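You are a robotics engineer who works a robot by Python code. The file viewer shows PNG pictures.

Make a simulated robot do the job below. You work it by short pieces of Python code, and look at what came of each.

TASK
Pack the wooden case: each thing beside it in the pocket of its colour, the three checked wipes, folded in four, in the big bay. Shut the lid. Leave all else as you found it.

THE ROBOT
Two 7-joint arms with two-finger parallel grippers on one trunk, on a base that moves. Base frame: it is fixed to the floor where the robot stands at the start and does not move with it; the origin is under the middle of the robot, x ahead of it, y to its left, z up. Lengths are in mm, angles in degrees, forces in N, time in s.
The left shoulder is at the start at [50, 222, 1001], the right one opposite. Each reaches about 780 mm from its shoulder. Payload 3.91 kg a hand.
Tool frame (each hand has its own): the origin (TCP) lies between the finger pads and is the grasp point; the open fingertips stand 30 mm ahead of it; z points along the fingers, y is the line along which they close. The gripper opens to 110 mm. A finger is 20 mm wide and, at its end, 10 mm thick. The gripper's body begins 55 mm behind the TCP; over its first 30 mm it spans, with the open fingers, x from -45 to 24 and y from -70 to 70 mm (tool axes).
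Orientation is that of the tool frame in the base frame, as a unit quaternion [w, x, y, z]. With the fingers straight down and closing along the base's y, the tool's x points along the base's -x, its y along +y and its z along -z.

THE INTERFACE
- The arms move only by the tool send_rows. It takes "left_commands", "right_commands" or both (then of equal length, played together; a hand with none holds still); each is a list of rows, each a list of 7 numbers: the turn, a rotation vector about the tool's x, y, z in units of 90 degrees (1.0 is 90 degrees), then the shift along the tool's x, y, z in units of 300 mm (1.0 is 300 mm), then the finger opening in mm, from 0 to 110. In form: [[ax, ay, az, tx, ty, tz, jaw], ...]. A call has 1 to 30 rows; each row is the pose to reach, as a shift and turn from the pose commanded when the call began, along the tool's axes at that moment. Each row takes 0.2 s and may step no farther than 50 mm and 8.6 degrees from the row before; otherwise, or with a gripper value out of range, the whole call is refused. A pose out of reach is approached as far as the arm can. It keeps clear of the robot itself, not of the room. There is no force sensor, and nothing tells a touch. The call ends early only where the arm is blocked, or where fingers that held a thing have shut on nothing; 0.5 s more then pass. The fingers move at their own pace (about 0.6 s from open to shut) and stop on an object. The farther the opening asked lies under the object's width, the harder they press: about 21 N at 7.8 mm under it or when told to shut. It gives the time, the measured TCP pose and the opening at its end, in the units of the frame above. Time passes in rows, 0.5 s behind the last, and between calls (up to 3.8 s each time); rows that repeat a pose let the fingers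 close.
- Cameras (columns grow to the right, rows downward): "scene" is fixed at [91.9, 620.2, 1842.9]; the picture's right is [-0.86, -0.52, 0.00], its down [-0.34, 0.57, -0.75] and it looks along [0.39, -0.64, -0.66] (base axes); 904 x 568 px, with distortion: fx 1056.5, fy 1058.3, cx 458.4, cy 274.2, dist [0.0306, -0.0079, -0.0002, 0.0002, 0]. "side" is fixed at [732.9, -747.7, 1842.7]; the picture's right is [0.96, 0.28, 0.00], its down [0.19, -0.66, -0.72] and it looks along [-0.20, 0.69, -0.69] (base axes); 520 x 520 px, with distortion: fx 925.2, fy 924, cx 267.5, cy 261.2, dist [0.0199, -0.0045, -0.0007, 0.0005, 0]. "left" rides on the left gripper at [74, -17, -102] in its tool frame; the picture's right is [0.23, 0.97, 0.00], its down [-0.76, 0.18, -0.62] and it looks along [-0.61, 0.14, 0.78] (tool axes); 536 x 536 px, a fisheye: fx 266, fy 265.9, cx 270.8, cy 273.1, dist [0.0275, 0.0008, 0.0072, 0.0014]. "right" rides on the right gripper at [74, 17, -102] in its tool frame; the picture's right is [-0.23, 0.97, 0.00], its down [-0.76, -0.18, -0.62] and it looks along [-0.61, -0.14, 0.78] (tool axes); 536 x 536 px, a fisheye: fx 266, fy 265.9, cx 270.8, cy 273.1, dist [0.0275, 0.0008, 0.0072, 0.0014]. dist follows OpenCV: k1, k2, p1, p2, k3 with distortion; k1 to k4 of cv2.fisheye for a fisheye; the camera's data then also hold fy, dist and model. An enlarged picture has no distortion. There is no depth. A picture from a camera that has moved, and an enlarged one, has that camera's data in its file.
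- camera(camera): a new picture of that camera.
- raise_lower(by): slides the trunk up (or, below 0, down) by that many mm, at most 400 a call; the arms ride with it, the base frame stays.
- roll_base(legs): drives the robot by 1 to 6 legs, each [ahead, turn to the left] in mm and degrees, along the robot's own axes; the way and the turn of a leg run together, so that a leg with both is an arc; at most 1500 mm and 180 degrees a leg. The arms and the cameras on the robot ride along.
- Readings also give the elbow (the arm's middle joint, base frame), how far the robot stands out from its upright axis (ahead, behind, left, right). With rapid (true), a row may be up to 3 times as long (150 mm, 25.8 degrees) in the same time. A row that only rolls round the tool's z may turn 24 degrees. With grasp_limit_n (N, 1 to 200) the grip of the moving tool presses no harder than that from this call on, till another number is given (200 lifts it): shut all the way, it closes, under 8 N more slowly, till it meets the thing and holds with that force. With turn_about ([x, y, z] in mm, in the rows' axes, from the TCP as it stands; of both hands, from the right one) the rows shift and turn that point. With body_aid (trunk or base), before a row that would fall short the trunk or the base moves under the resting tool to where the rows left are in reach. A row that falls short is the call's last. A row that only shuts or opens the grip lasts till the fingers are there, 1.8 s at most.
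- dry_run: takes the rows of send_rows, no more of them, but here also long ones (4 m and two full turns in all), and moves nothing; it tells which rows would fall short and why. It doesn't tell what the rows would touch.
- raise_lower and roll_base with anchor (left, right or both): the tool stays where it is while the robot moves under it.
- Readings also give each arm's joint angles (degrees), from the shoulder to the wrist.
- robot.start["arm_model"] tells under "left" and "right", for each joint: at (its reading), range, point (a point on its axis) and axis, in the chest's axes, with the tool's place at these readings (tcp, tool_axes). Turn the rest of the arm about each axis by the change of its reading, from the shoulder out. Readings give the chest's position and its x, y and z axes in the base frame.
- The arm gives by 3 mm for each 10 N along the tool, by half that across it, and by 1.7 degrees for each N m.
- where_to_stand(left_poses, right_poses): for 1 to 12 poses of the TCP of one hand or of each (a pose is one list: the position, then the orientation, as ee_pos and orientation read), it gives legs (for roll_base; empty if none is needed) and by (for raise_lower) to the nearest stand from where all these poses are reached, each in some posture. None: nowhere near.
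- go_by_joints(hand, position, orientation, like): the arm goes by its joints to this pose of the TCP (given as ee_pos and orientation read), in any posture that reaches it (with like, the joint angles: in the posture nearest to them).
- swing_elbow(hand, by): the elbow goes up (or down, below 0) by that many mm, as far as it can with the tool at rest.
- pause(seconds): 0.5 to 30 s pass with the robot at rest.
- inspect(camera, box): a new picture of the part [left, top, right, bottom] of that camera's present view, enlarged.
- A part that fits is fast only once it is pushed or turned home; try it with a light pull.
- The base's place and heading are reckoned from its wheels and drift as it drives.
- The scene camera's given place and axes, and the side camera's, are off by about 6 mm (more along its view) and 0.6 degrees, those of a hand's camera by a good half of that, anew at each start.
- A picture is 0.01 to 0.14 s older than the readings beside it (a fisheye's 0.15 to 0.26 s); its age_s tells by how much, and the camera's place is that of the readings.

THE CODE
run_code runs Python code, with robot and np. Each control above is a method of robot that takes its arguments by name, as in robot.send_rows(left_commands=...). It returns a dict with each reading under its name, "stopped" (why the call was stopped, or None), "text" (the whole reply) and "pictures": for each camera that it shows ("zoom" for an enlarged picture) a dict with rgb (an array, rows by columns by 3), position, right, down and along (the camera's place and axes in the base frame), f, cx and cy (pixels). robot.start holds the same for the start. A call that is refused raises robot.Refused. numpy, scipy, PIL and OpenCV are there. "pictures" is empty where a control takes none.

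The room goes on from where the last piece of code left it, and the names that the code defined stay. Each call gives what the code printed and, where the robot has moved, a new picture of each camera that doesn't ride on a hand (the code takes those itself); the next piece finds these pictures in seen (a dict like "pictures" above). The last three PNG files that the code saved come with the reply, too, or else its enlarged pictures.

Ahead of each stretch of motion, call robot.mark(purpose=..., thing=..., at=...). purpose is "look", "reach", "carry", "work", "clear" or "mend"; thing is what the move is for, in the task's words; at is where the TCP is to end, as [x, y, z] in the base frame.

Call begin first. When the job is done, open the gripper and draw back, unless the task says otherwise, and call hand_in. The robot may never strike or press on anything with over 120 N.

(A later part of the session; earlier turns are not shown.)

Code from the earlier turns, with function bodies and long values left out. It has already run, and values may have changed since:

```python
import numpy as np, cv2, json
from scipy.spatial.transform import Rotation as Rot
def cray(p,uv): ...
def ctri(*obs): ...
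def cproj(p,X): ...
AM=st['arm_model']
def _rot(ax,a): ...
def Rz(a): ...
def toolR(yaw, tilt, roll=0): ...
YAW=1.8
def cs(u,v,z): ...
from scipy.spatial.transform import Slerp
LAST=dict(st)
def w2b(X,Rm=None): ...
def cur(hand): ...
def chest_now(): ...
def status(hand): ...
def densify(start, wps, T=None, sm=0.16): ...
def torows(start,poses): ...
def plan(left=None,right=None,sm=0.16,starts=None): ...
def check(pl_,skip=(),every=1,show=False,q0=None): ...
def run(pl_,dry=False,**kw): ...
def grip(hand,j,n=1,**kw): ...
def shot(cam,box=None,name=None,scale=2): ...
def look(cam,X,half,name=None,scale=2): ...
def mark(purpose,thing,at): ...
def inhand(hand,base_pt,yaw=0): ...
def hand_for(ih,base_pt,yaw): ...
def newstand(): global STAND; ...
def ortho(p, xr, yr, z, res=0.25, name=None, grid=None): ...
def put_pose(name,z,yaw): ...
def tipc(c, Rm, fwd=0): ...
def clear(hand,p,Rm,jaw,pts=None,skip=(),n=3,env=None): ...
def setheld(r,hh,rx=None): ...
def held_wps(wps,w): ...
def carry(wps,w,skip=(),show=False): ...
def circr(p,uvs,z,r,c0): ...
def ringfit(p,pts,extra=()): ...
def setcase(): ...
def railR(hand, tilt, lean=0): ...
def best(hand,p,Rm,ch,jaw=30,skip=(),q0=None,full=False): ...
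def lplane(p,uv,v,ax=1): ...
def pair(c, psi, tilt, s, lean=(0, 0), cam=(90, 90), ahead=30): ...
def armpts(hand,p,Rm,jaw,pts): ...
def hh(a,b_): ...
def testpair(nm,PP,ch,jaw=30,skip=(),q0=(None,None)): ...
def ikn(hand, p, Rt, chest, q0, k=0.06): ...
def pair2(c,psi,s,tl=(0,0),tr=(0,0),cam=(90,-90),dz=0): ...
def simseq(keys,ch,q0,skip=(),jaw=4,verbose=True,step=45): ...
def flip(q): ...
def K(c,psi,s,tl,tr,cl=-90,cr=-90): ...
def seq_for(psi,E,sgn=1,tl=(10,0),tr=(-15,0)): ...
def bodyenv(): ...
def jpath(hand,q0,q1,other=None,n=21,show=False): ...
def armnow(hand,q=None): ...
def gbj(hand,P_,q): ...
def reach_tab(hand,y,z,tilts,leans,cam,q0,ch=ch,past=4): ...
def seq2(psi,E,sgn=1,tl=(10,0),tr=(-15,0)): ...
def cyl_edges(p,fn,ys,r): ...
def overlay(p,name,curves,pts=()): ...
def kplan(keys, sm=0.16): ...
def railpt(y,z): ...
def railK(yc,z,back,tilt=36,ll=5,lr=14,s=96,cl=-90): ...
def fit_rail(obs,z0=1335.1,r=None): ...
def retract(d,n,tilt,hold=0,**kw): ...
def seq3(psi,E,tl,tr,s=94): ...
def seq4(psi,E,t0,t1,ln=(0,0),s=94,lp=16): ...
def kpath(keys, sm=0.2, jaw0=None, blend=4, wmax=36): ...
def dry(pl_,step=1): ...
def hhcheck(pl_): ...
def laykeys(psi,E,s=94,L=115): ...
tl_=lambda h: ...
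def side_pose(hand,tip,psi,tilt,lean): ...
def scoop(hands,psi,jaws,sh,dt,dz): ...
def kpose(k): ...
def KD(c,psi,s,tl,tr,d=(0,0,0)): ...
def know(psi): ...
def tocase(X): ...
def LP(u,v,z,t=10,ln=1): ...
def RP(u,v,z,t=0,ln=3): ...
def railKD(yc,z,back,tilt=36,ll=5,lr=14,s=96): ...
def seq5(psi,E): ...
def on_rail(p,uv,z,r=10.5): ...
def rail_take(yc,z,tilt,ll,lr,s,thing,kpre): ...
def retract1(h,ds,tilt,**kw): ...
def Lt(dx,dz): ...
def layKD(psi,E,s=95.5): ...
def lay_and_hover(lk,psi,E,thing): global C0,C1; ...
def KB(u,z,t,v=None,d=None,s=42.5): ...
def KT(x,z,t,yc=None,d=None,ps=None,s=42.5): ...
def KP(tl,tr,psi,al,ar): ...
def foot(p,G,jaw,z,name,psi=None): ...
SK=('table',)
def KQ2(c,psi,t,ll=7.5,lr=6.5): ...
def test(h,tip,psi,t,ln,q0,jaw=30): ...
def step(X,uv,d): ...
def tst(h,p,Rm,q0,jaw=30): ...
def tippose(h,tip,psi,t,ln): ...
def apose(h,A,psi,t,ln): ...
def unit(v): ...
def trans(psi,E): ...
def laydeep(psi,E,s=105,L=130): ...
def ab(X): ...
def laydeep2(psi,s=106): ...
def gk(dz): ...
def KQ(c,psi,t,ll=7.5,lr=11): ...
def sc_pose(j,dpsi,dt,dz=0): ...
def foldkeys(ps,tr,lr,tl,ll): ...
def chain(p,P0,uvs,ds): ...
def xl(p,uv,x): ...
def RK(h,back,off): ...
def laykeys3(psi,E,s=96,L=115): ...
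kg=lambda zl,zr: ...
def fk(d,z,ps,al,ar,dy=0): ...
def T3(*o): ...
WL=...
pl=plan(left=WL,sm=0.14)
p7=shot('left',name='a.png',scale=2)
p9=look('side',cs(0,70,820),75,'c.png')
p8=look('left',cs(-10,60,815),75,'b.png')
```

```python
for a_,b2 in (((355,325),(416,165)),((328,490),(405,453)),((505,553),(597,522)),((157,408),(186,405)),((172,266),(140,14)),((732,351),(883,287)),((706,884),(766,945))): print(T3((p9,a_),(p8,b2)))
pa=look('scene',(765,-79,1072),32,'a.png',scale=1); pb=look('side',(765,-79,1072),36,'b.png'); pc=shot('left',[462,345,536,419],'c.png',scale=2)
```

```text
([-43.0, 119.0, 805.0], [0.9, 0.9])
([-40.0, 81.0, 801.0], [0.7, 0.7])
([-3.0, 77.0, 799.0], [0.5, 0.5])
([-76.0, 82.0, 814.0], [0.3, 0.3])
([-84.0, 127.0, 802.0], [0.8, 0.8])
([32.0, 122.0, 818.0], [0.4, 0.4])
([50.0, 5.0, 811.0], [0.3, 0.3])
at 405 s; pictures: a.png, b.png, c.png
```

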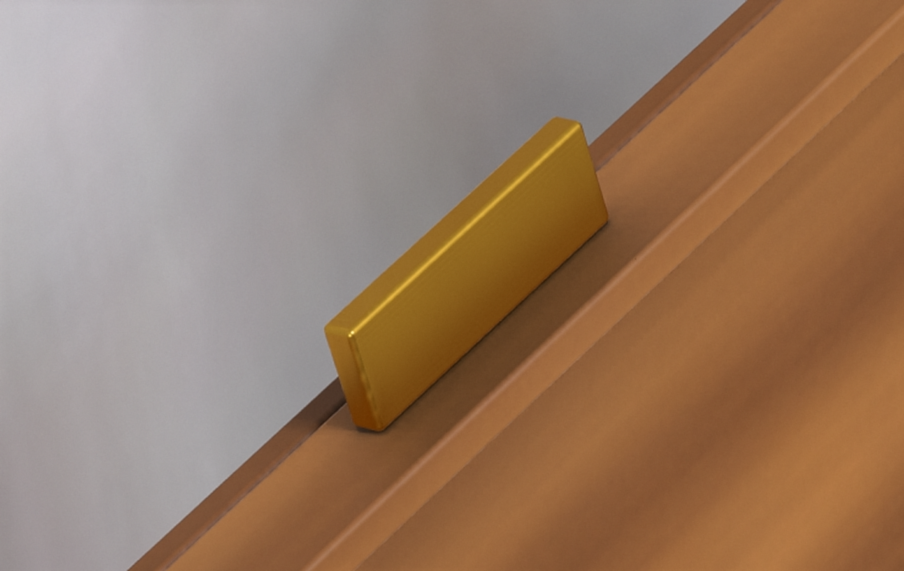

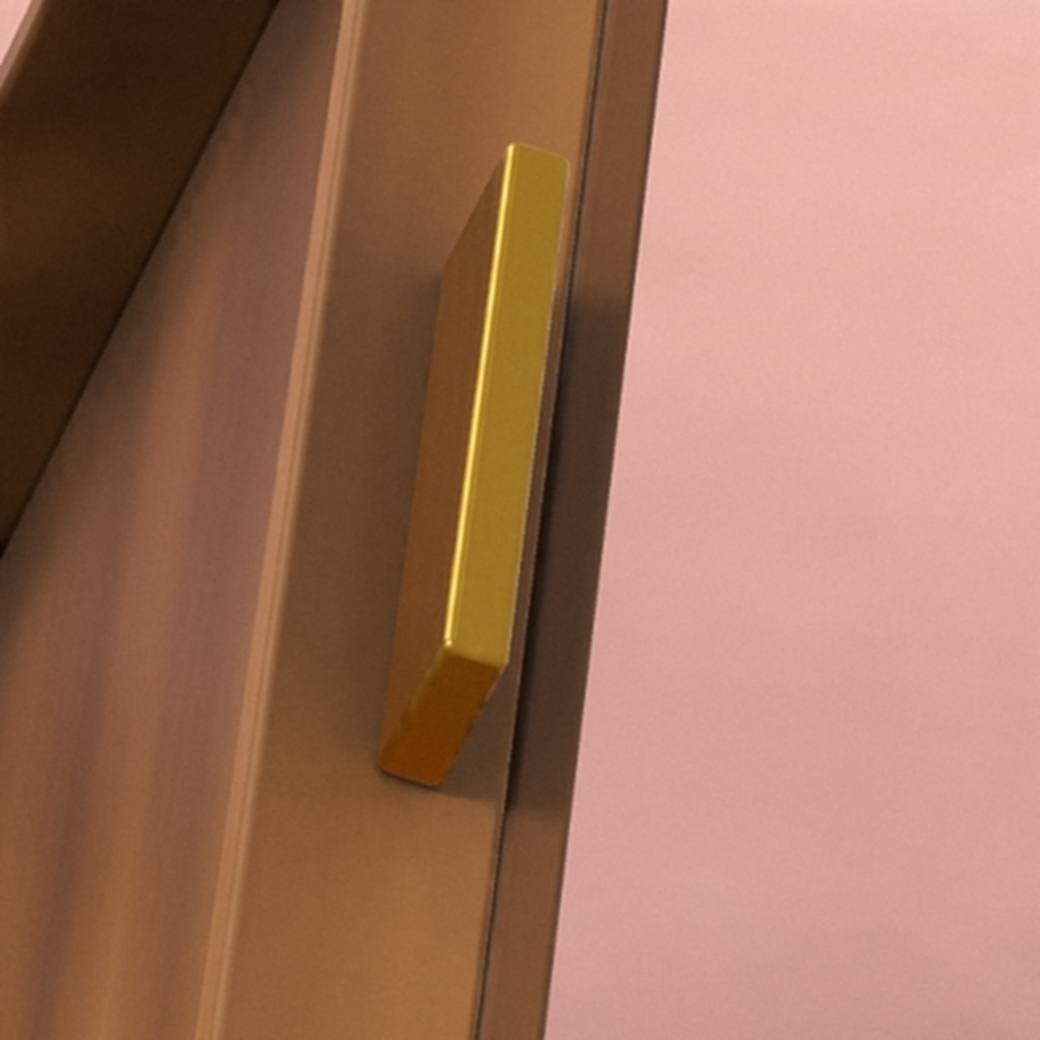

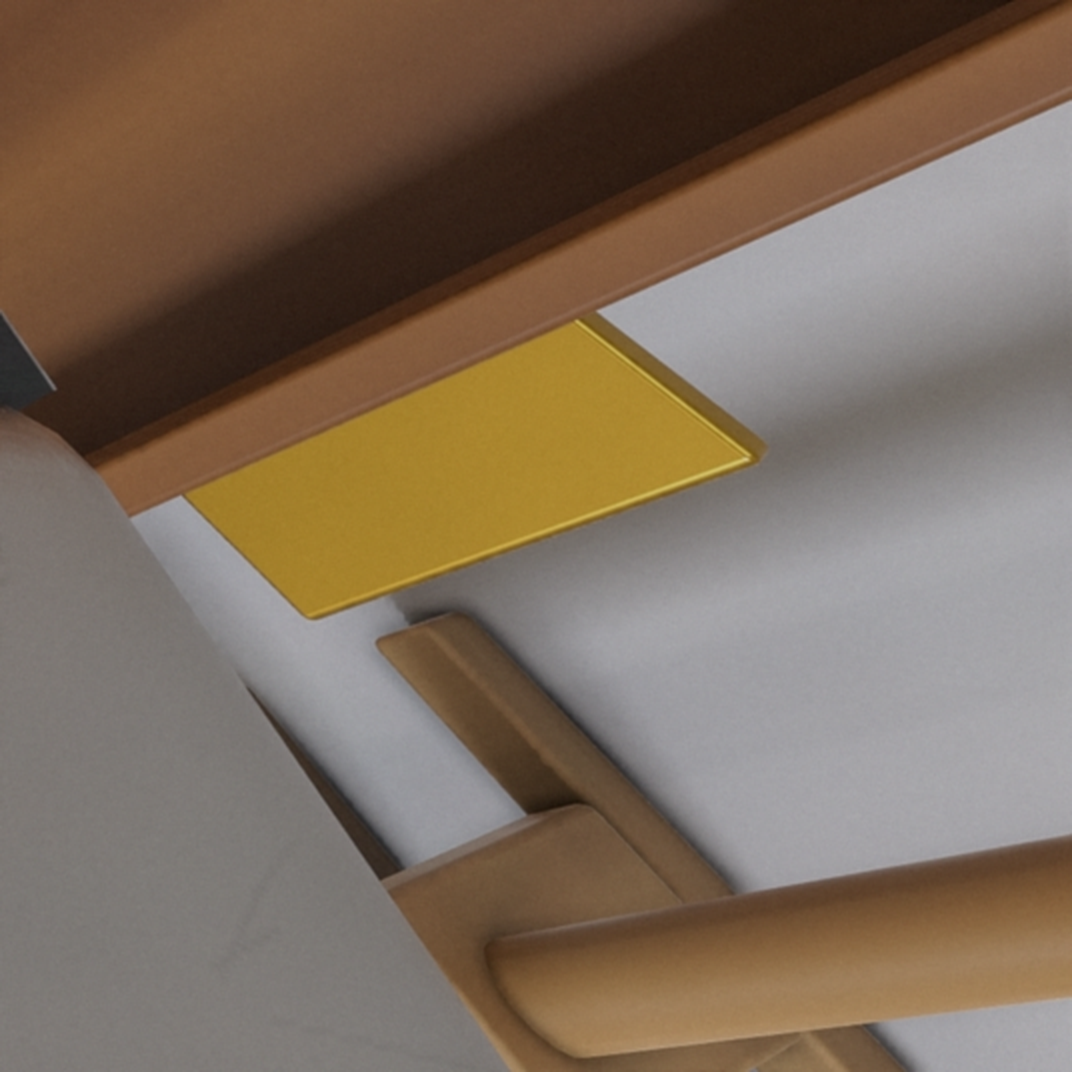

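```python
pr=shot('right',name='a.png',scale=2); pd=shot('left',[160,215,330,325],'b.png',scale=2); pe=look('scene',cs(20,-90,850),60,'c.png',scale=1)
```

```text
at 405 s; pictures: a.png, b.png, c.png
```

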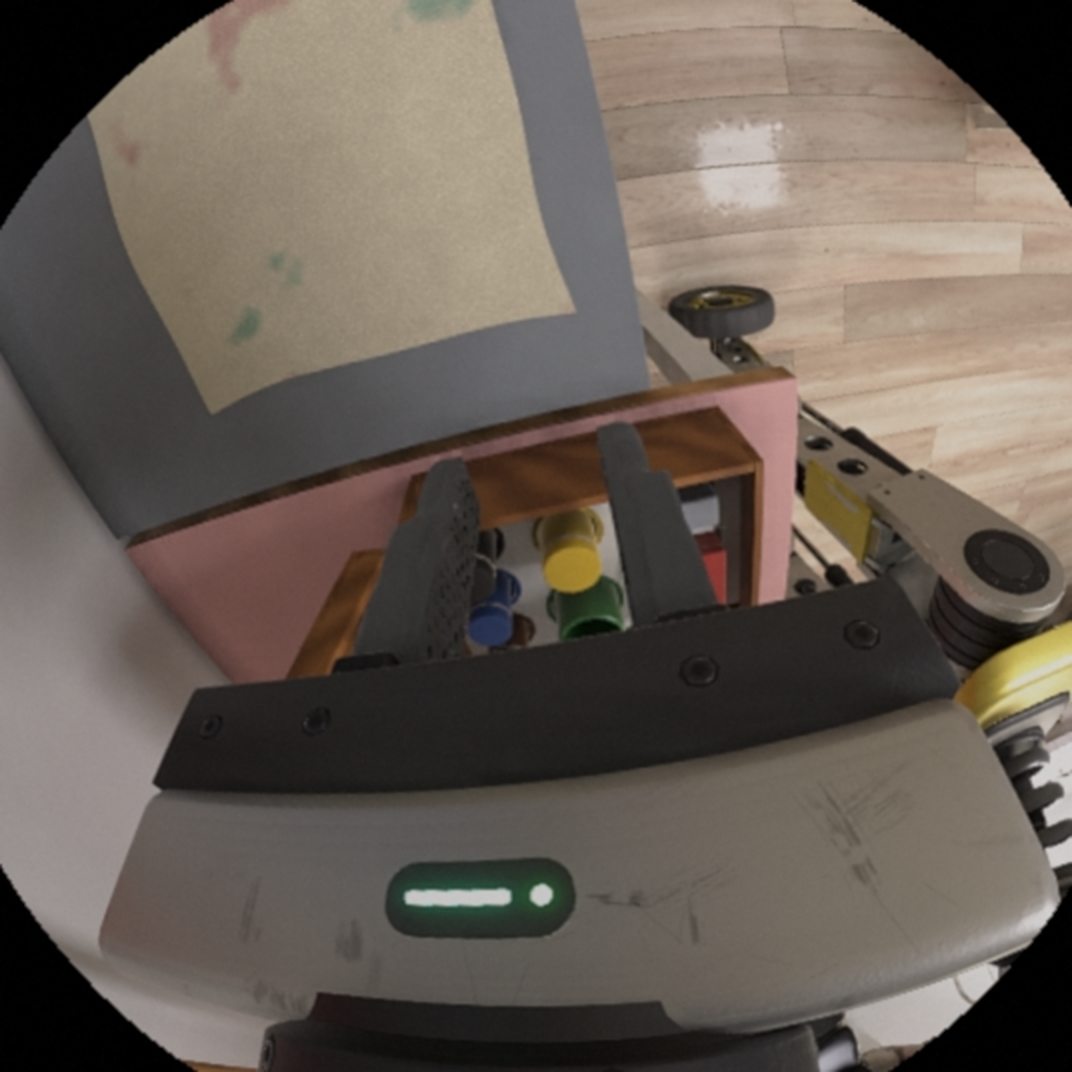

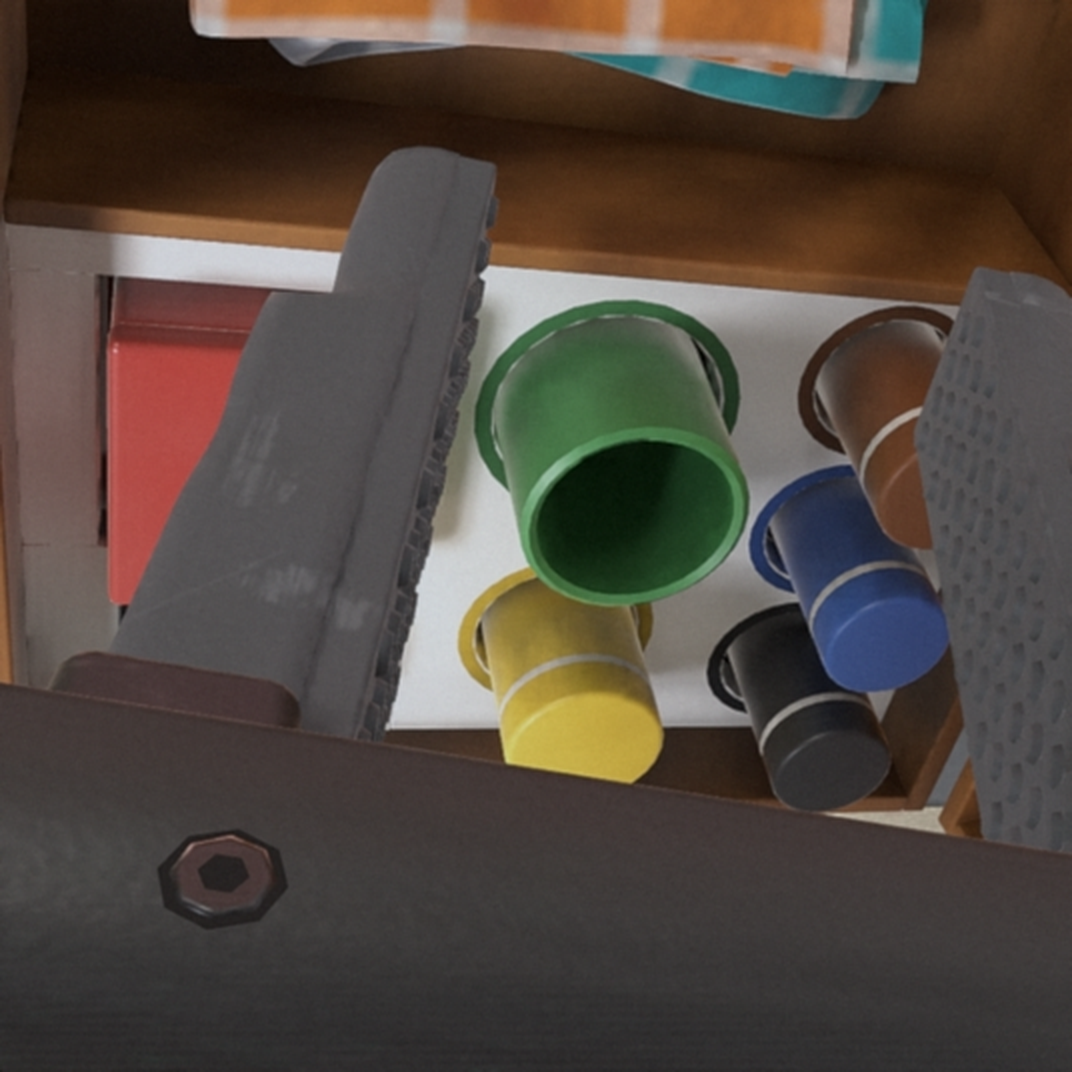

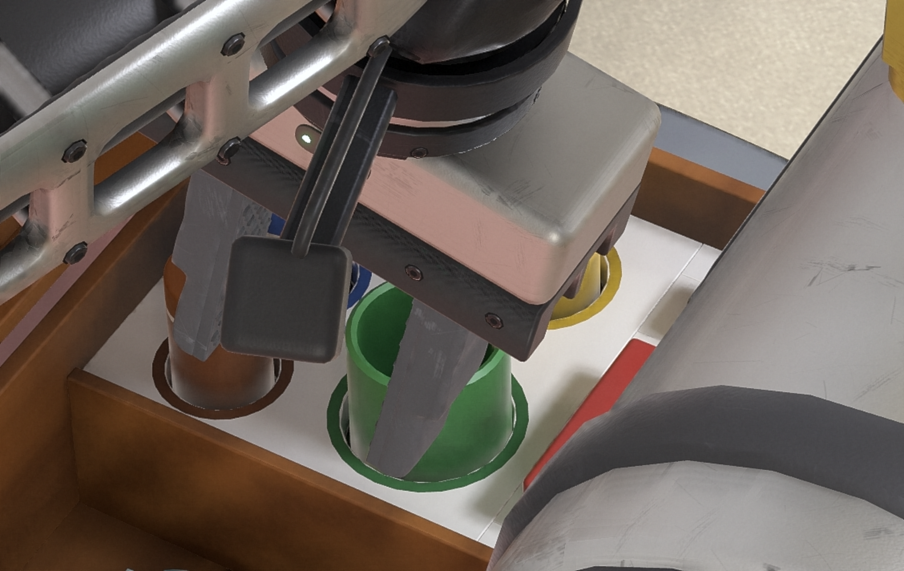

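```python
def T4(*o):
    X,e=ctri(*o); return np.r_[tocase(X)].round(1).tolist(),e
for nm,a_,b2 in (('TLF',(352,335),(510,144)),('TLB',(325,327),(570,160)),('TRF',(581,123),(445,645)),('TRB',(555,117),(507,662)),('BLF',(381,431),(443,262)),('BRF',(609,220),(380,770))): print(nm,T4((pa,a_),(pb,b2)))
print('TLF',T4((pc,(755,462)),(pb,(510,144))),T4((pc,(755,462)),(pa,(352,335))))
print('TRF',T4((pc,(310,619)),(pb,(445,645))),T4((pc,(310,619)),(pa,(581,123))))
h1=look('side',cs(109,110,856),40,'a.png'); h2=look('left',cs(109,115,856),45,'b.png')
```

```text
TLF ([158.3, 25.6, 1084.4], [0.1, 0.1])
TLB ([162.8, 25.6, 1083.8], [0.2, 0.2])
TRF ([158.4, -23.5, 1084.5], [0.0, 0.0])
TRB ([162.8, -23.5, 1083.8], [0.1, 0.1])
BLF ([155.6, 25.9, 1069.7], [0.0, 0.0])
BRF ([156.0, -23.5, 1069.2], [0.0, 0.0])
TLF ([158.1, 22.9, 1086.6], [0.6, 0.6]) ([157.3, 24.5, 1085.5], [1.8, 1.8])
TRF ([158.1, -25.8, 1086.6], [0.4, 0.4]) ([157.0, -23.8, 1085.8], [1.5, 1.5])
at 405 s; pictures: a.png, b.png
```

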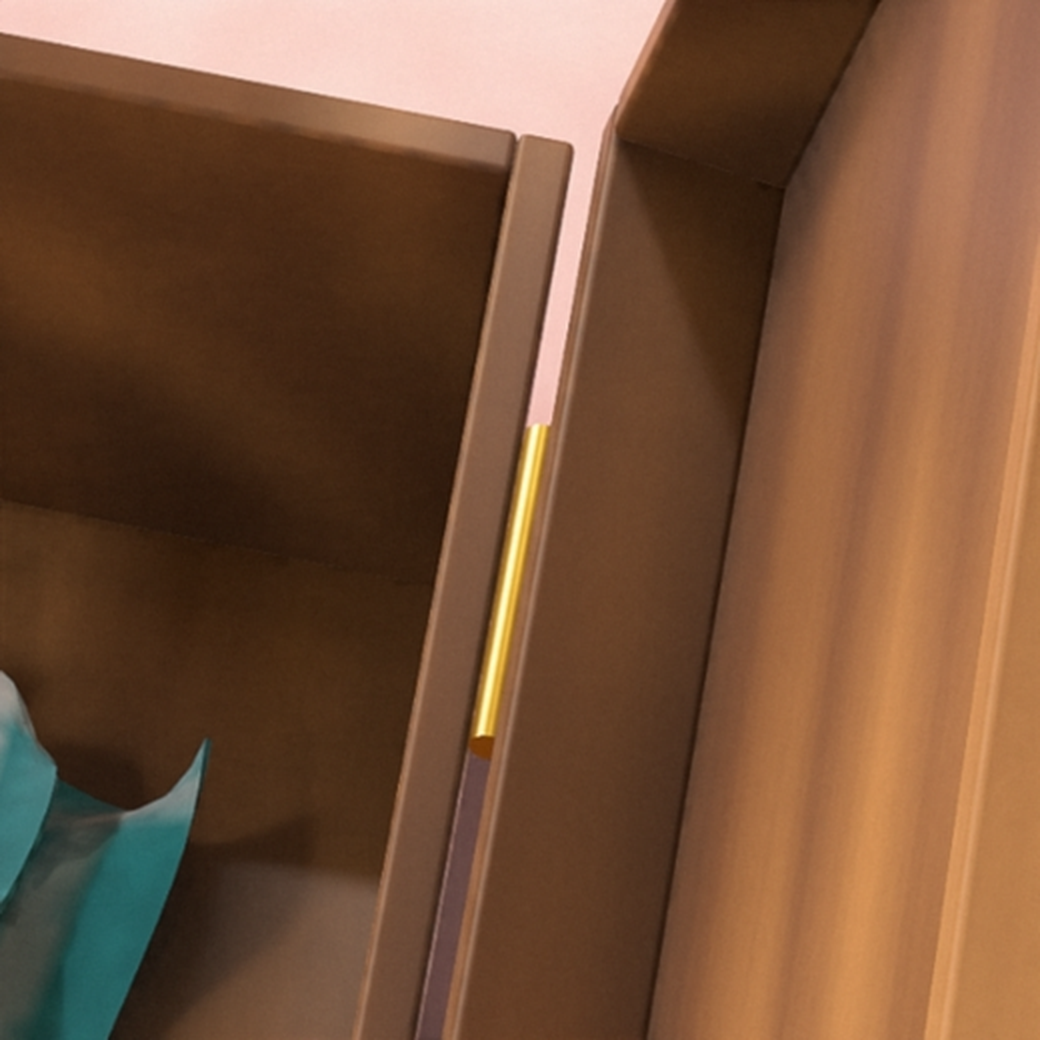

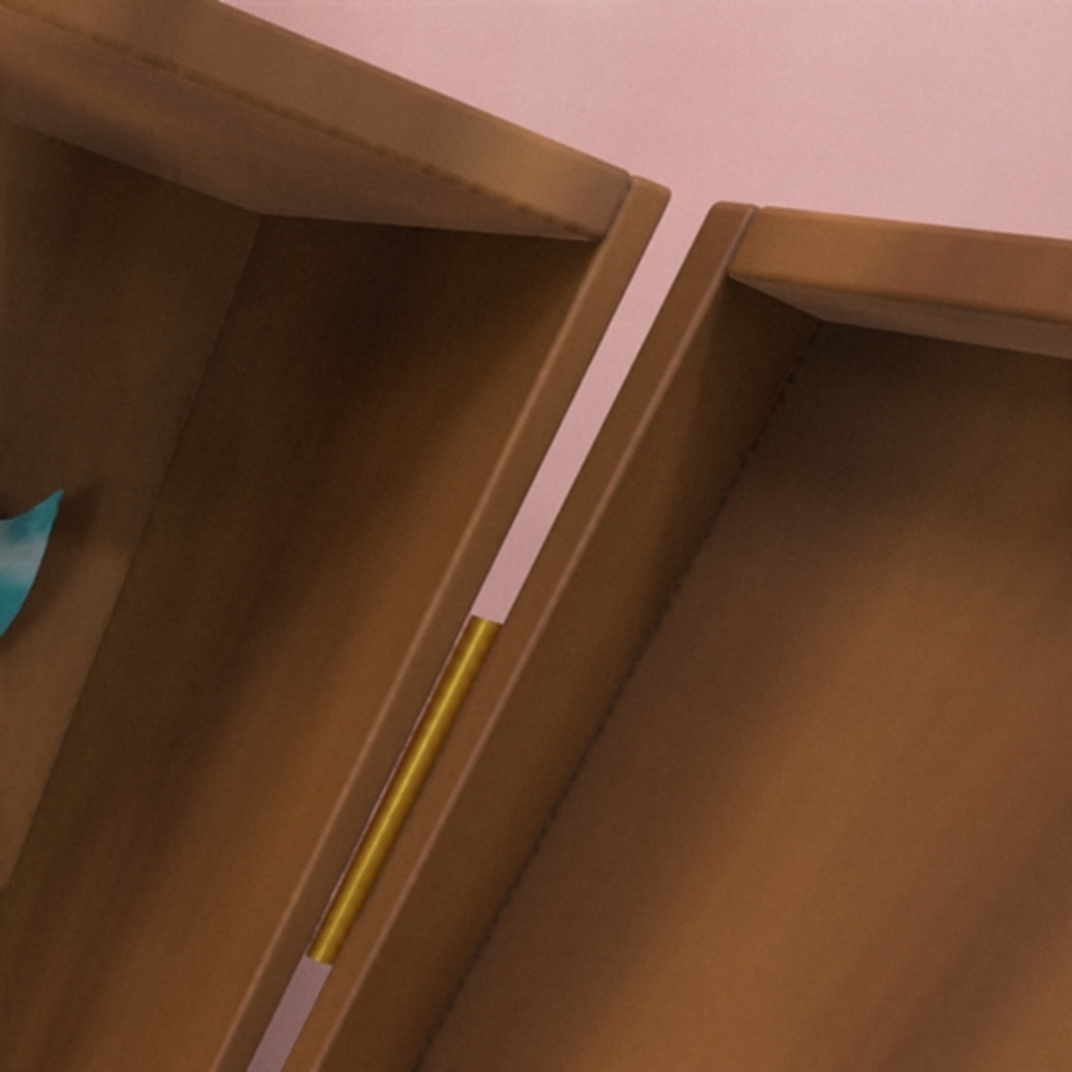

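```python
print(T4((h1,(482,745)),(h2,(322,950))),T4((h1,(535,438)),(h2,(487,620))),'corner',T4((h1,(573,146)),(h2,(669,189))))
HU,HZ=109.3,855.3; TH0=100.0
def lidpt(r,n,th,v=0.):
    t=np.radians(th); return cs(HU-r*np.cos(t)+n*np.sin(t),v,HZ+r*np.sin(t)+n*np.cos(t))
for P_ in ((158.2,1085.3),(162.8,1084.6),(155.8,1070.2)):
    d=np.array([P_[0]-HU,P_[1]-HZ]); t=np.radians(TH0); print('r',round(-d[0]*np.cos(t)+d[1]*np.sin(t),1),'n',round(d[0]*np.sin(t)+d[1]*np.cos(t),1))
ch=chest_now()
for h,q0 in (('left',LAST['left_joint angles']),('right',LAST['right_joint angles'])):
  for roll in (0,180):
    q=np.array(q0,float); print(h,roll)
    for th,ti in ((100,15),(75,15),(50,18),(25,20),(0,20)):
        Rm=toolR(YAW,ti,roll); tip=lidpt(229,11,th)+5*Rm[:,2]
        q,s_,_=tst(h,tip-30*Rm[:,2],Rm,q,50); print('  ',th,tip.round(0),s_)
```

```text
([109.1, 78.3, 859.5], [0.4, 0.4]) ([108.9, 116.9, 860.5], [0.3, 0.3]) corner ([107.2, 156.8, 858.8], [0.1, 0.1])
r 235.0 n 8.2
r 235.1 n 12.9
r 219.7 n 8.5
left 0
   100 [ 763.  -79. 1074.] e0.0 m3 j2 [ 85. -20. -71.  53.  59. -98.  68.] [(-0.0, 'fing', 'latch')]
   75 [ 664.  -82. 1075.] e0.0 m8 j2 [  86.  -15.  -77.   79.   68. -103.   90.] [(73.9, 'fing', 'lidT')]
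   50 [ 574.  -85. 1033.] e0.0 m6 j2 [  87.  -17.  -88.   96.   71. -100.  111.] [(164.8, 'fing', 'lidT')]
   25 [510. -87. 957.] e0.0 m0 j2 [  80.  -23. -100.  101.   64.  -97.  125.] [(99.4, 'fing', 'cF')]
   0 [484. -88. 862.] e0.0 m0 j2 [  61.  -23. -110.   95.   46.  -96.  124.] [(10.6, 'fing', 'cF')]
left 180
   100 [ 763.  -79. 1074.] e0.0 m5 j2 [  95.  -18.  -87.   53.   79.  -89. -109.] [(-0.0, 'fing', 'latch')]
   75 [ 664.  -82. 1075.] e0.0 m9 j2 [ 98. -14. -88.  79.  83. -92. -87.] [(73.9, 'fing', 'lidT')]
   50 [ 574.  -85. 1033.] e0.0 m6 j2 [ 98. -17. -94.  96.  80. -90. -66.] [(158.6, 'cam', 'lidT')]
   25 [510. -87. 957.] e0.0 m0 j2 [  80.  -23. -100.  101.   63.  -98.  -55.] [(99.4, 'fing', 'cF')]
   0 [484. -88. 862.] e0.0 m0 j2 [  61.  -23. -110.   95.   46.  -96.  -56.] [(10.6, 'fing', 'cF')]
right 0
   100 [ 763.  -79. 1074.] e0.0 m38 j6 [ 110.   40. -106.  104.   90.  -77.   64.] [(-0.0, 'fing', 'latch')]
   75 [ 664.  -82. 1075.] e0.0 m16 j4 [ 114.   48. -106.  128.   89.  -79.   79.] [(73.9, 'fing', 'lidT')]
   50 [ 574.  -85. 1033.] e73.5 m16 j4 [ 115.   39. -114.  128.   96.  -77.   85.] [(164.8, 'fing', 'lidT')]
   25 [510. -87. 957.] e112.5 m14 j3 [ 113.   13. -133.  128.   88.  -61.  109.] [(99.4, 'fing', 'cF')]
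   0 [484. -88. 862.] e83.7 m5 j3 [  82.    9. -142.  128.   44.  -77.  140.] [(10.6, 'fing', 'cF')]
right 180
   100 [ 763.  -79. 1074.] e0.0 m37 j6 [ 108.   41. -104.  104.   89.  -78. -116.] [(-0.0, 'fing', 'latch')]
   75 [ 664.  -82. 1075.] e0.0 m16 j4 [ 112.   48. -104.  128.   89.  -80. -101.] [(73.9, 'fing', 'lidT')]
   50 [ 574.  -85. 1033.] e73.5 m16 j4 [ 115.   39. -114.  128.   96.  -77.  -95.] [(158.6, 'cam', 'lidT')]
   25 [510. -87. 957.] e112.4 m14 j3 [ 113.   13. -133.  128.   88.  -61.  -71.] [(99.4, 'fing', 'cF')]
   0 [484. -88. 862.] e83.6 m5 j3 [  82.    9. -142.  128.   44.  -77.  -40.] [(10.6, 'fing', 'cF')]
at 405 s; pictures: none, as the robot has not moved
```

```python
HU,HZ=109.0,857.0; TH0=99.6
def lidR(ti,ln,roll): return toolR(YAW,ti,0)@_rot([1,0,0],np.radians(ln))@Rz(roll)
print([ (AM['left']['Rg'][i]).tolist() for i in range(7)])
for roll in (180,):
  for th in (99.6,70,45,20,0):
    for ti in (-5,5,15,30):
        s=''
        for ln in (0,4,8):
            Rm=lidR(ti,ln,roll); tip=lidpt(228,12,th)+5*Rm[:,2]
            q,s_,_=tst('left',tip-30*Rm[:,2],Rm,[80,-15,-95,95,60,-95,-60],50); s+=' | '+s_.split('[(')[0]
        print(th,ti,s)
```

```text
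[[-66.0, 170.0], [-23.0, 147.0], [-147.0, 147.0], [2.0, 144.0], [-164.0, 164.0], [-115.0, 115.0], [-172.0, 172.0]]
99.6 -5  | e64.0 m9 j2 [  95.  -14.  -87.   41.   97.  -92. -115.]  | e23.8 m6 j2 [ 102.  -17. -102.   41.  115.  -85. -121.]  | e2.8 m2 j2 [  97.  -21.  -90.   32.  104.  -90. -126.] 
99.6 5  | e15.0 m3 j2 [  93.  -20.  -80.   43.   81.  -94. -116.]  | e0.0 m3 j2 [  93.  -20.  -81.   44.   83.  -92. -117.]  | e0.0 m7 j2 [  91.  -16.  -79.   50.   83.  -89. -116.] 
99.6 15  | e0.0 m5 j2 [  94.  -18.  -85.   54.   76.  -91. -109.]  | e0.0 m8 j2 [  93.  -15.  -83.   59.   76.  -88. -108.]  | e0.0 m11 j2 [  91.  -12.  -82.   63.   75.  -86. -107.] 
99.6 30  | e0.0 m8 j2 [ 94. -15. -89.  70.  64. -88. -95.]  | e0.0 m11 j2 [ 93. -12. -88.  74.  63. -85. -95.]  | e0.0 m14 j2 [ 92.  -9. -87.  77.  62. -82. -95.] 
70 -5  | e0.0 m7 j2 [ 91. -16. -81.  66.  93. -99. -97.]  | e0.0 m10 j2 [ 90. -13. -80.  71.  92. -96. -96.]  | e0.0 m13 j2 [ 88. -10. -78.  75.  91. -94. -95.] 
70 5  | e0.0 m9 j2 [ 93. -14. -83.  75.  86. -97. -91.]  | e0.0 m11 j2 [ 91. -12. -82.  79.  85. -94. -90.]  | e0.0 m14 j2 [ 90.  -9. -80.  83.  83. -92. -89.] 
70 15  | e0.0 m9 j2 [ 94. -14. -86.  83.  79. -96. -84.]  | e0.0 m12 j2 [ 93. -11. -84.  87.  77. -93. -83.]  | e0.0 m14 j2 [ 91.  -9. -83.  90.  75. -91. -83.] 
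70 30  | e0.0 m8 j2 [ 97. -15. -91.  92.  68. -96. -74.]  | e0.0 m10 j2 [ 96. -13. -90.  96.  65. -94. -74.]  | e0.0 m13 j2 [ 94. -10. -89.  99.  63. -91. -74.] 
45 -5  | e0.0 m9 j2 [ 84. -14. -85.  86.  89. -95. -80.]  | e0.0 m11 j2 [ 83. -12. -84.  90.  87. -93. -79.]  | e0.0 m14 j2 [ 81.  -9. -83.  93.  85. -90. -79.] 
45 5  | e0.0 m8 j2 [ 87. -15. -87.  92.  82. -95. -74.]  | e0.0 m10 j2 [ 85. -13. -86.  95.  80. -93. -73.]  | e0.0 m13 j2 [ 83. -10. -85.  99.  77. -90. -73.] 
45 15  | e0.0 m6 j2 [ 89. -17. -90.  97.  75. -96. -67.]  | e0.0 m8 j2 [ 88. -15. -90. 100.  72. -94. -67.]  | e0.0 m11 j2 [ 86. -12. -89. 104.  70. -92. -66.] 
45 30  | e0.0 m1 j2 [  92.  -22.  -96.  102.   65. -100.  -57.]  | e0.0 m4 j2 [ 91. -19. -95. 105.  62. -98. -57.]  | e0.0 m6 j2 [ 90. -17. -95. 109.  59. -96. -57.] 
20 -5  | e0.0 m7 j2 [ 73. -16. -93.  92.  78. -91. -72.]  | e0.0 m10 j2 [ 71. -13. -92.  96.  76. -88. -71.]  | e0.0 m13 j2 [ 70. -10. -92. 100.  73. -86. -71.] 
20 5  | e0.0 m5 j2 [ 75. -18. -96.  97.  71. -92. -64.]  | e0.0 m8 j2 [ 74. -15. -96. 101.  68. -90. -64.]  | e0.0 m10 j2 [ 72. -13. -96. 104.  65. -88. -64.] 
20 15  | e0.0 m1 j2 [  77.  -22. -100.  100.   64.  -95.  -57.]  | e0.0 m4 j2 [  76.  -19. -100.  104.   61.  -93.  -57.]  | e0.0 m7 j2 [  75.  -16. -100.  107.   58.  -91.  -56.] 
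20 30  | e2.0 m0 j2 [  58.  -23. -100.  102.   35. -115.  -63.]  | e0.0 m0 j2 [  66.  -23. -103.  106.   42. -108.  -56.]  | e0.0 m0 j2 [  77.  -23. -108.  109.   48.  -98.  -47.] 
0 -5  | e0.0 m7 j2 [  63.  -16. -101.   89.   68.  -86.  -73.]  | e0.0 m10 j2 [  62.  -13. -100.   92.   66.  -82.  -72.]  | e0.0 m13 j2 [  62.  -10. -100.   96.   64.  -79.  -71.] 
0 5  | e0.0 m5 j2 [  64.  -18. -105.   93.   61.  -88.  -65.]  | e0.0 m7 j2 [  64.  -16. -105.   96.   58.  -85.  -64.]  | e0.0 m10 j2 [  63.  -13. -105.  100.   55.  -82.  -63.] 
0 15  | e0.0 m1 j2 [  65.  -22. -110.   95.   54.  -91.  -57.]  | e0.0 m4 j2 [  65.  -19. -110.   99.   50.  -89.  -56.]  | e0.0 m7 j2 [  64.  -16. -110.  102.   47.  -86.  -56.] 
0 30  | e0.0 m2 j2 [  44.  -21. -107.   95.   20. -110.  -66.]  | e0.0 m1 j2 [  56.  -22. -114.   99.   31. -102.  -55.]  | e0.0 m3 j2 [  56.  -20. -114.  102.   28.  -99.  -55.]
at 405 s; pictures: none, as the robot has not moved
```

```python
TV=0.3
def LID(th,ti,ln,back=0,d=5.0,off=3.0,r=227.5,n=12.2):
    Rm=lidR(ti,ln,0); R0=lidR(ti,0,0); tip=lidpt(r,n,th,TV)+R0[:,2]*(d-back)+R0[:,0]*off; return tip-30*Rm[:,2],Rm
p0,R0_=cur('left'); Rg_=lidR(13,2,0)
sl_=Slerp([0,1],Rot.from_matrix([R0_,Rg_]))
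def mid(tip,f): Rm=sl_(f).as_matrix(); return np.array(tip,float)-30*Rm[:,2],Rm
WL=[mid((612,-52,1048),0.36)+(52,200),mid((680,-70,1112),0.72)+(62,200),LID(TH0,13,2,28)+(64,150)]
pl=plan(left=WL,sm=0.22); check(pl,skip=SK)
SCH=[(TH0,13,2),(85,12,2),(70,11,2.3),(55,9,2.6),(40,7,3),(25,5,3.3),(12,4,3.6),(0,3,4)]
full=plan(left=WL+[LID(*s)+(64,150) for s in SCH],sm=0.1); check(full,skip=SK+('latch',)); dry(full)
```

```text
left 16 rows; worst [((18.1, 'fing', 'latch'), 15), ((18.2, 'fing', 'latch'), 14), ((18.9, 'fing', 'latch'), 13)] end q [  85.  -20.  -64.   55.   58. -103.   67.]
left 28 rows; worst [((8.2, 'fing', 'cF'), 27), ((8.2, 'fing', 'lidT'), 13), ((8.7, 'fing', 'cF'), 26)] end q [ 48. -13. -93.  96.  46. -97. 106.]
every row is in reach
at 405 s; pictures: scene, side
```

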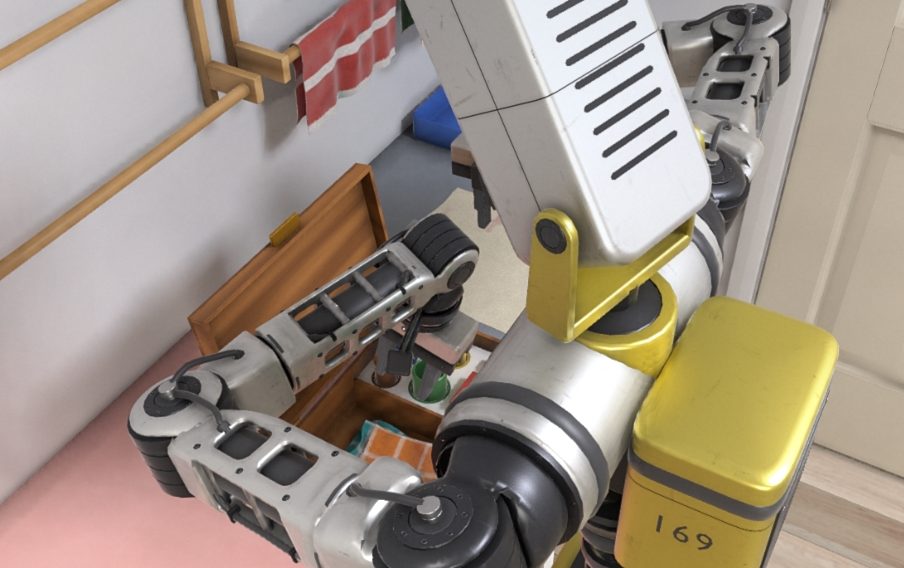

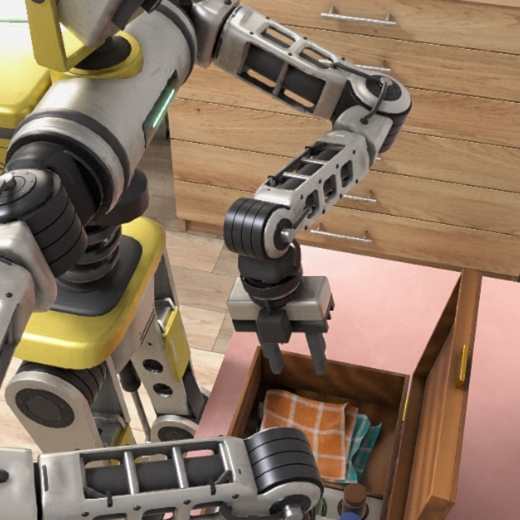

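```python
mark('reach','lid of the wooden case',LID(TH0,13,2)[0]); r=run(pl)
p7=shot('left',[175,120,365,310],'a.png',scale=2); pa=look('scene',(762,-79,1090),45,'b.png',scale=1); pb=look('side',(762,-79,1090),50,'c.png')
```

```text
left err [-0.2 -1.3  0.3] deg [ 0.2  0.1 -0.1]
left p [ 745.8  -79.8 1130.5] tip [ 752.6  -80.5 1101.3] z [ 0.23 -0.02 -0.97] y [-0.02  1.   -0.03] grip 64.1 q [94.2, -17.9, -77.9, 54.6, 75.1, -95.3, 70.3] elb [590.0, 188.0, 1261.0] chest [268.9, 61.5, 1236.6] t 408.0
at 408 s; pictures: scene, side, a.png, b.png, c.png
```

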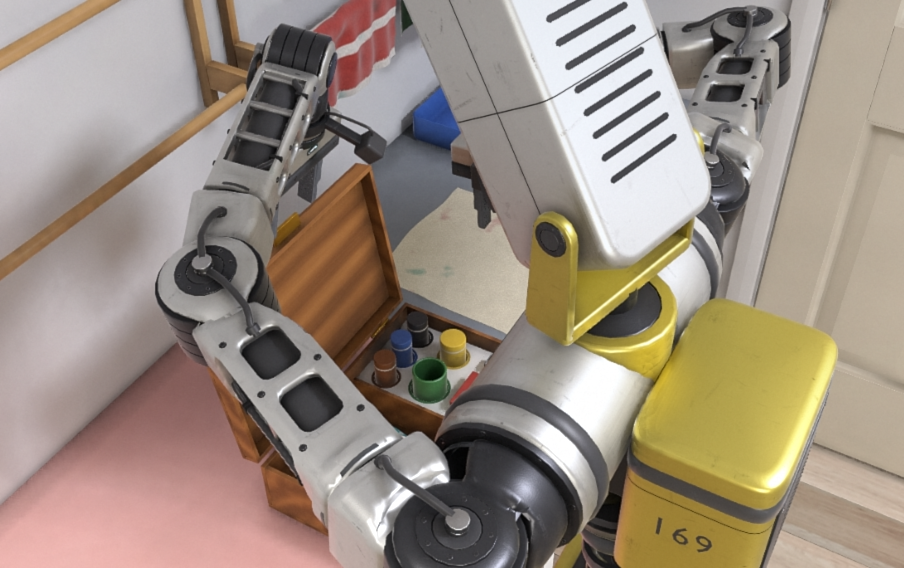

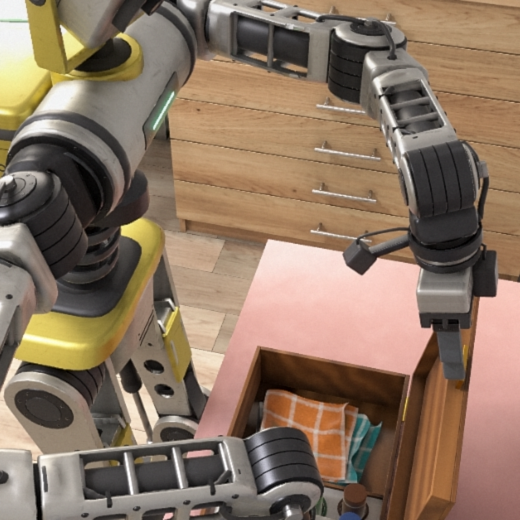

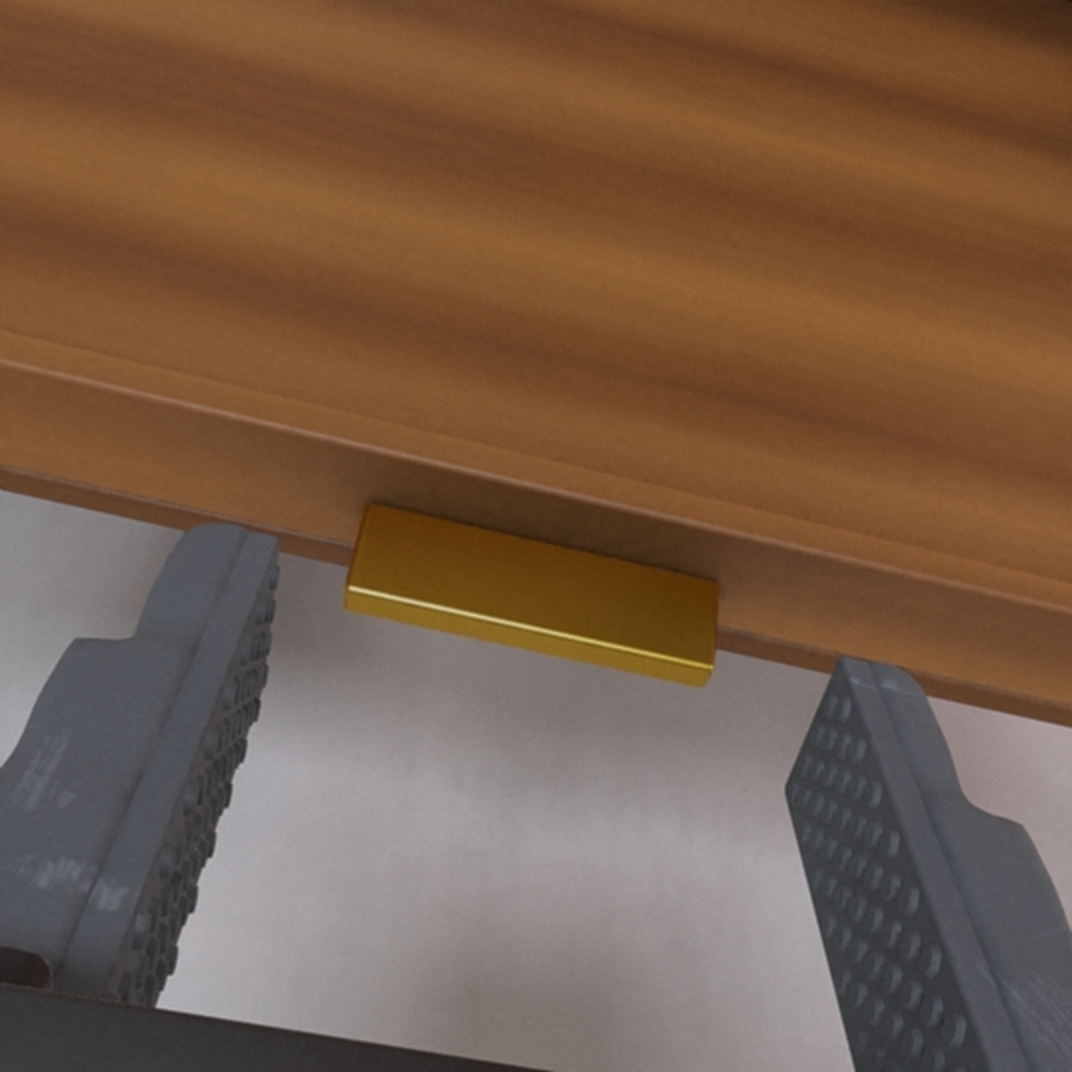

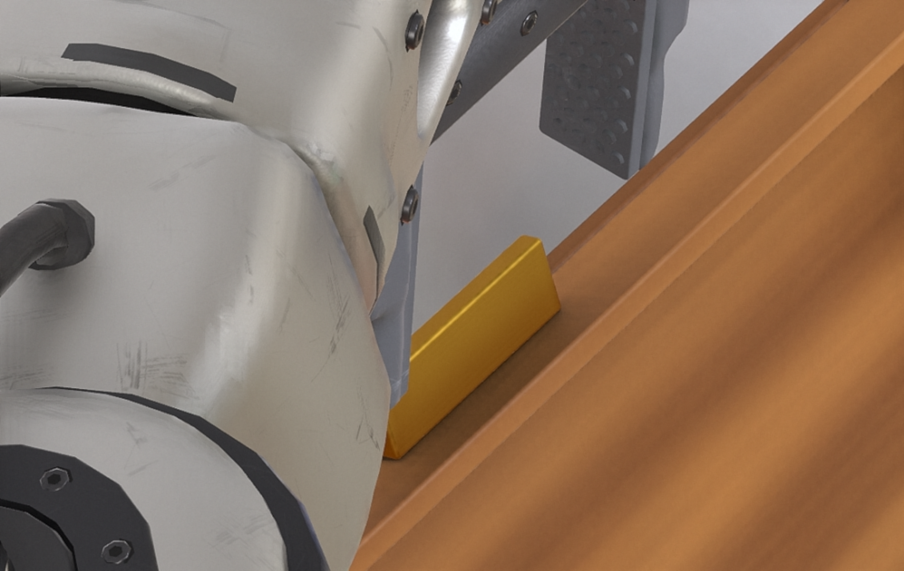

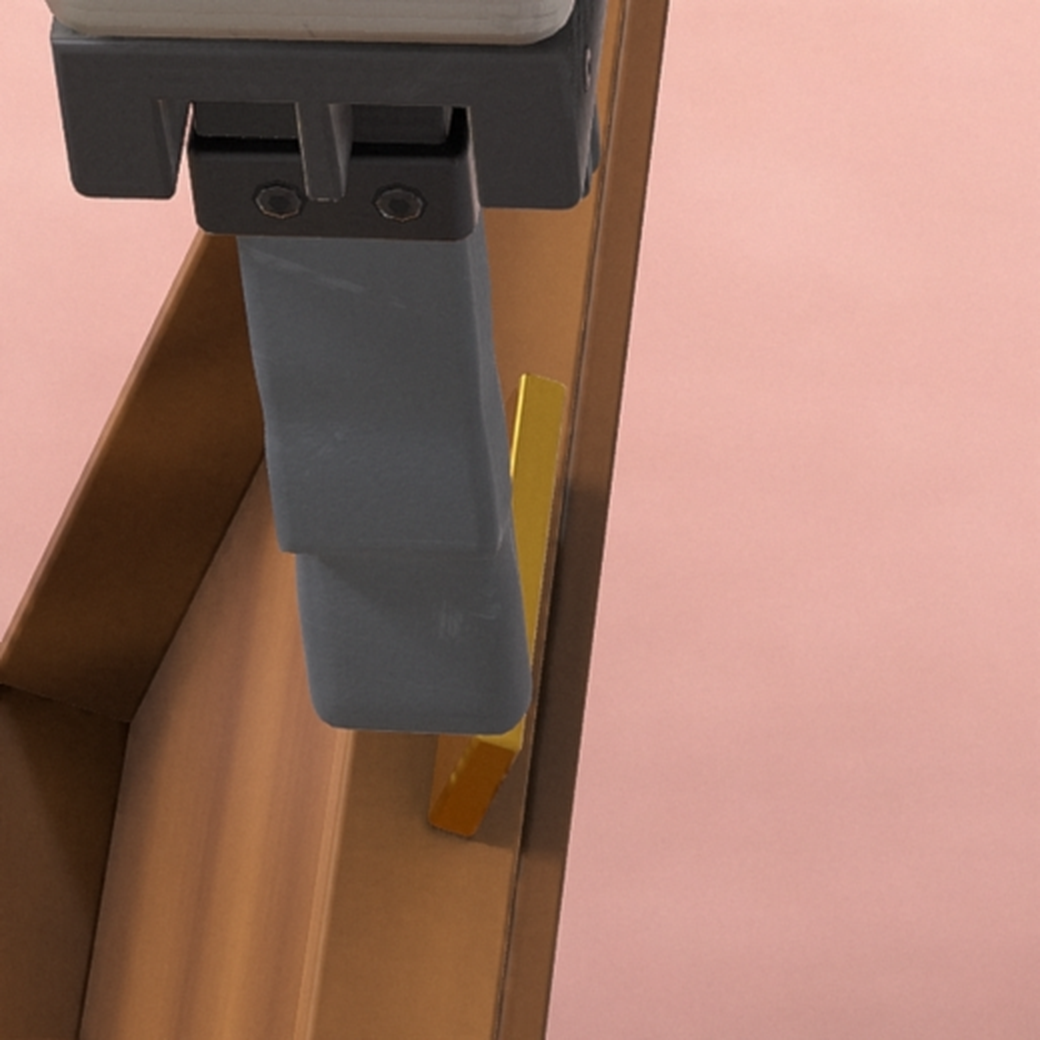

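```python
print('TRF',T4((p7,(346,588)),(pa,(541,240))),T4((p7,(346,588)),(pb,(475,738))))
print('TLF',T4((p7,(713,668)),(pb,(524,375))))
print('BRF',T4((p7,(370,504)),(pa,(562,309))),T4((p7,(370,504)),(pb,(430,822))),'BLF',T4((p7,(719,582)),(pa,(399,458))))
p,Rm=cur('left')
for sx in (-10,10):
    X=p+Rm@[sx,-32,30]; print(sx,'scene',cproj(pa,X).round(0),'left',cproj(p7,X).round(0),'side outer',cproj(pb,p+Rm@[sx,-41,30]).round(0), 'left +y',cproj(p7,p+Rm@[sx,32,30]).round(0),np.r_[tocase(X)].round(1))
print('finger near corner',T4((p7,(278,538)),(pa,(628,178))))
for r_,n_ in ((232,10),(216,10)): print(np.r_[tocase(lidpt(r_,n_,TH0))].round(1))
```

```text
TRF ([162.4, -27.7, 1080.2], [0.4, 0.4]) ([157.7, -26.8, 1087.1], [0.6, 0.6])
TLF ([157.8, 21.6, 1087.5], [1.1, 1.1])
BRF ([159.4, -27.3, 1065.4], [0.5, 0.5]) ([155.3, -26.4, 1072.5], [0.6, 0.6]) BLF ([159.0, 22.4, 1066.1], [0.2, 0.2])
-10 scene [553. 122.] left [268. 690.] side outer [505. 751.] left +y [783. 790.] [ 160.1  -32.9 1104.5]
10 scene [643. 174.] left [286. 533.] side outer [299. 740.] left +y [841. 652.] [ 140.6  -32.8 1100. ]
finger near corner ([145.1, -34.4, 1096.0], [0.3, 0.3])
[ 157.6   -0.  1084.1]
[ 154.9    0.  1068.3]
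at 408 s; pictures: none, as the robot has not moved
```

```python
TV=-1.6
pl=plan(left=[LID(TH0,13,2,8)+(60,60),LID(TH0,13,2,0)+(57,25)],sm=0.12); r=run(pl)
if not r['stopped']: r=grip('left',0,n=1,grasp_limit_n=14)
p7=shot('left',[175,150,365,340],'a.png',scale=2); pb=look('side',(762,-79,1080),36,'c.png')
```

```text
left err [-0.5 -0.3  1.1] deg [ 0.  -0.3 -0.3]
left p [ 751.8  -80.6 1104. ] tip [ 758.8  -81.4 1074.8] z [ 0.23 -0.03 -0.97] y [-0.02  1.   -0.03] grip 56.9 q [91.9, -17.7, -80.8, 54.4, 74.5, -91.8, 70.3] elb [591.0, 189.0, 1250.0] chest [268.9, 61.4, 1237.5] t 409.3
left p [ 752.   -80.8 1103.9] tip [ 758.8  -81.7 1074.7] z [ 0.23 -0.03 -0.97] y [-0.02  1.   -0.04] grip 50.0 q [91.8, -17.7, -80.7, 54.1, 74.6, -91.8, 69.9] elb [591.0, 189.0, 1249.0] chest [268.7, 61.3, 1237.5] t 410.2
at 410 s; pictures: scene, side, a.png, c.png
```

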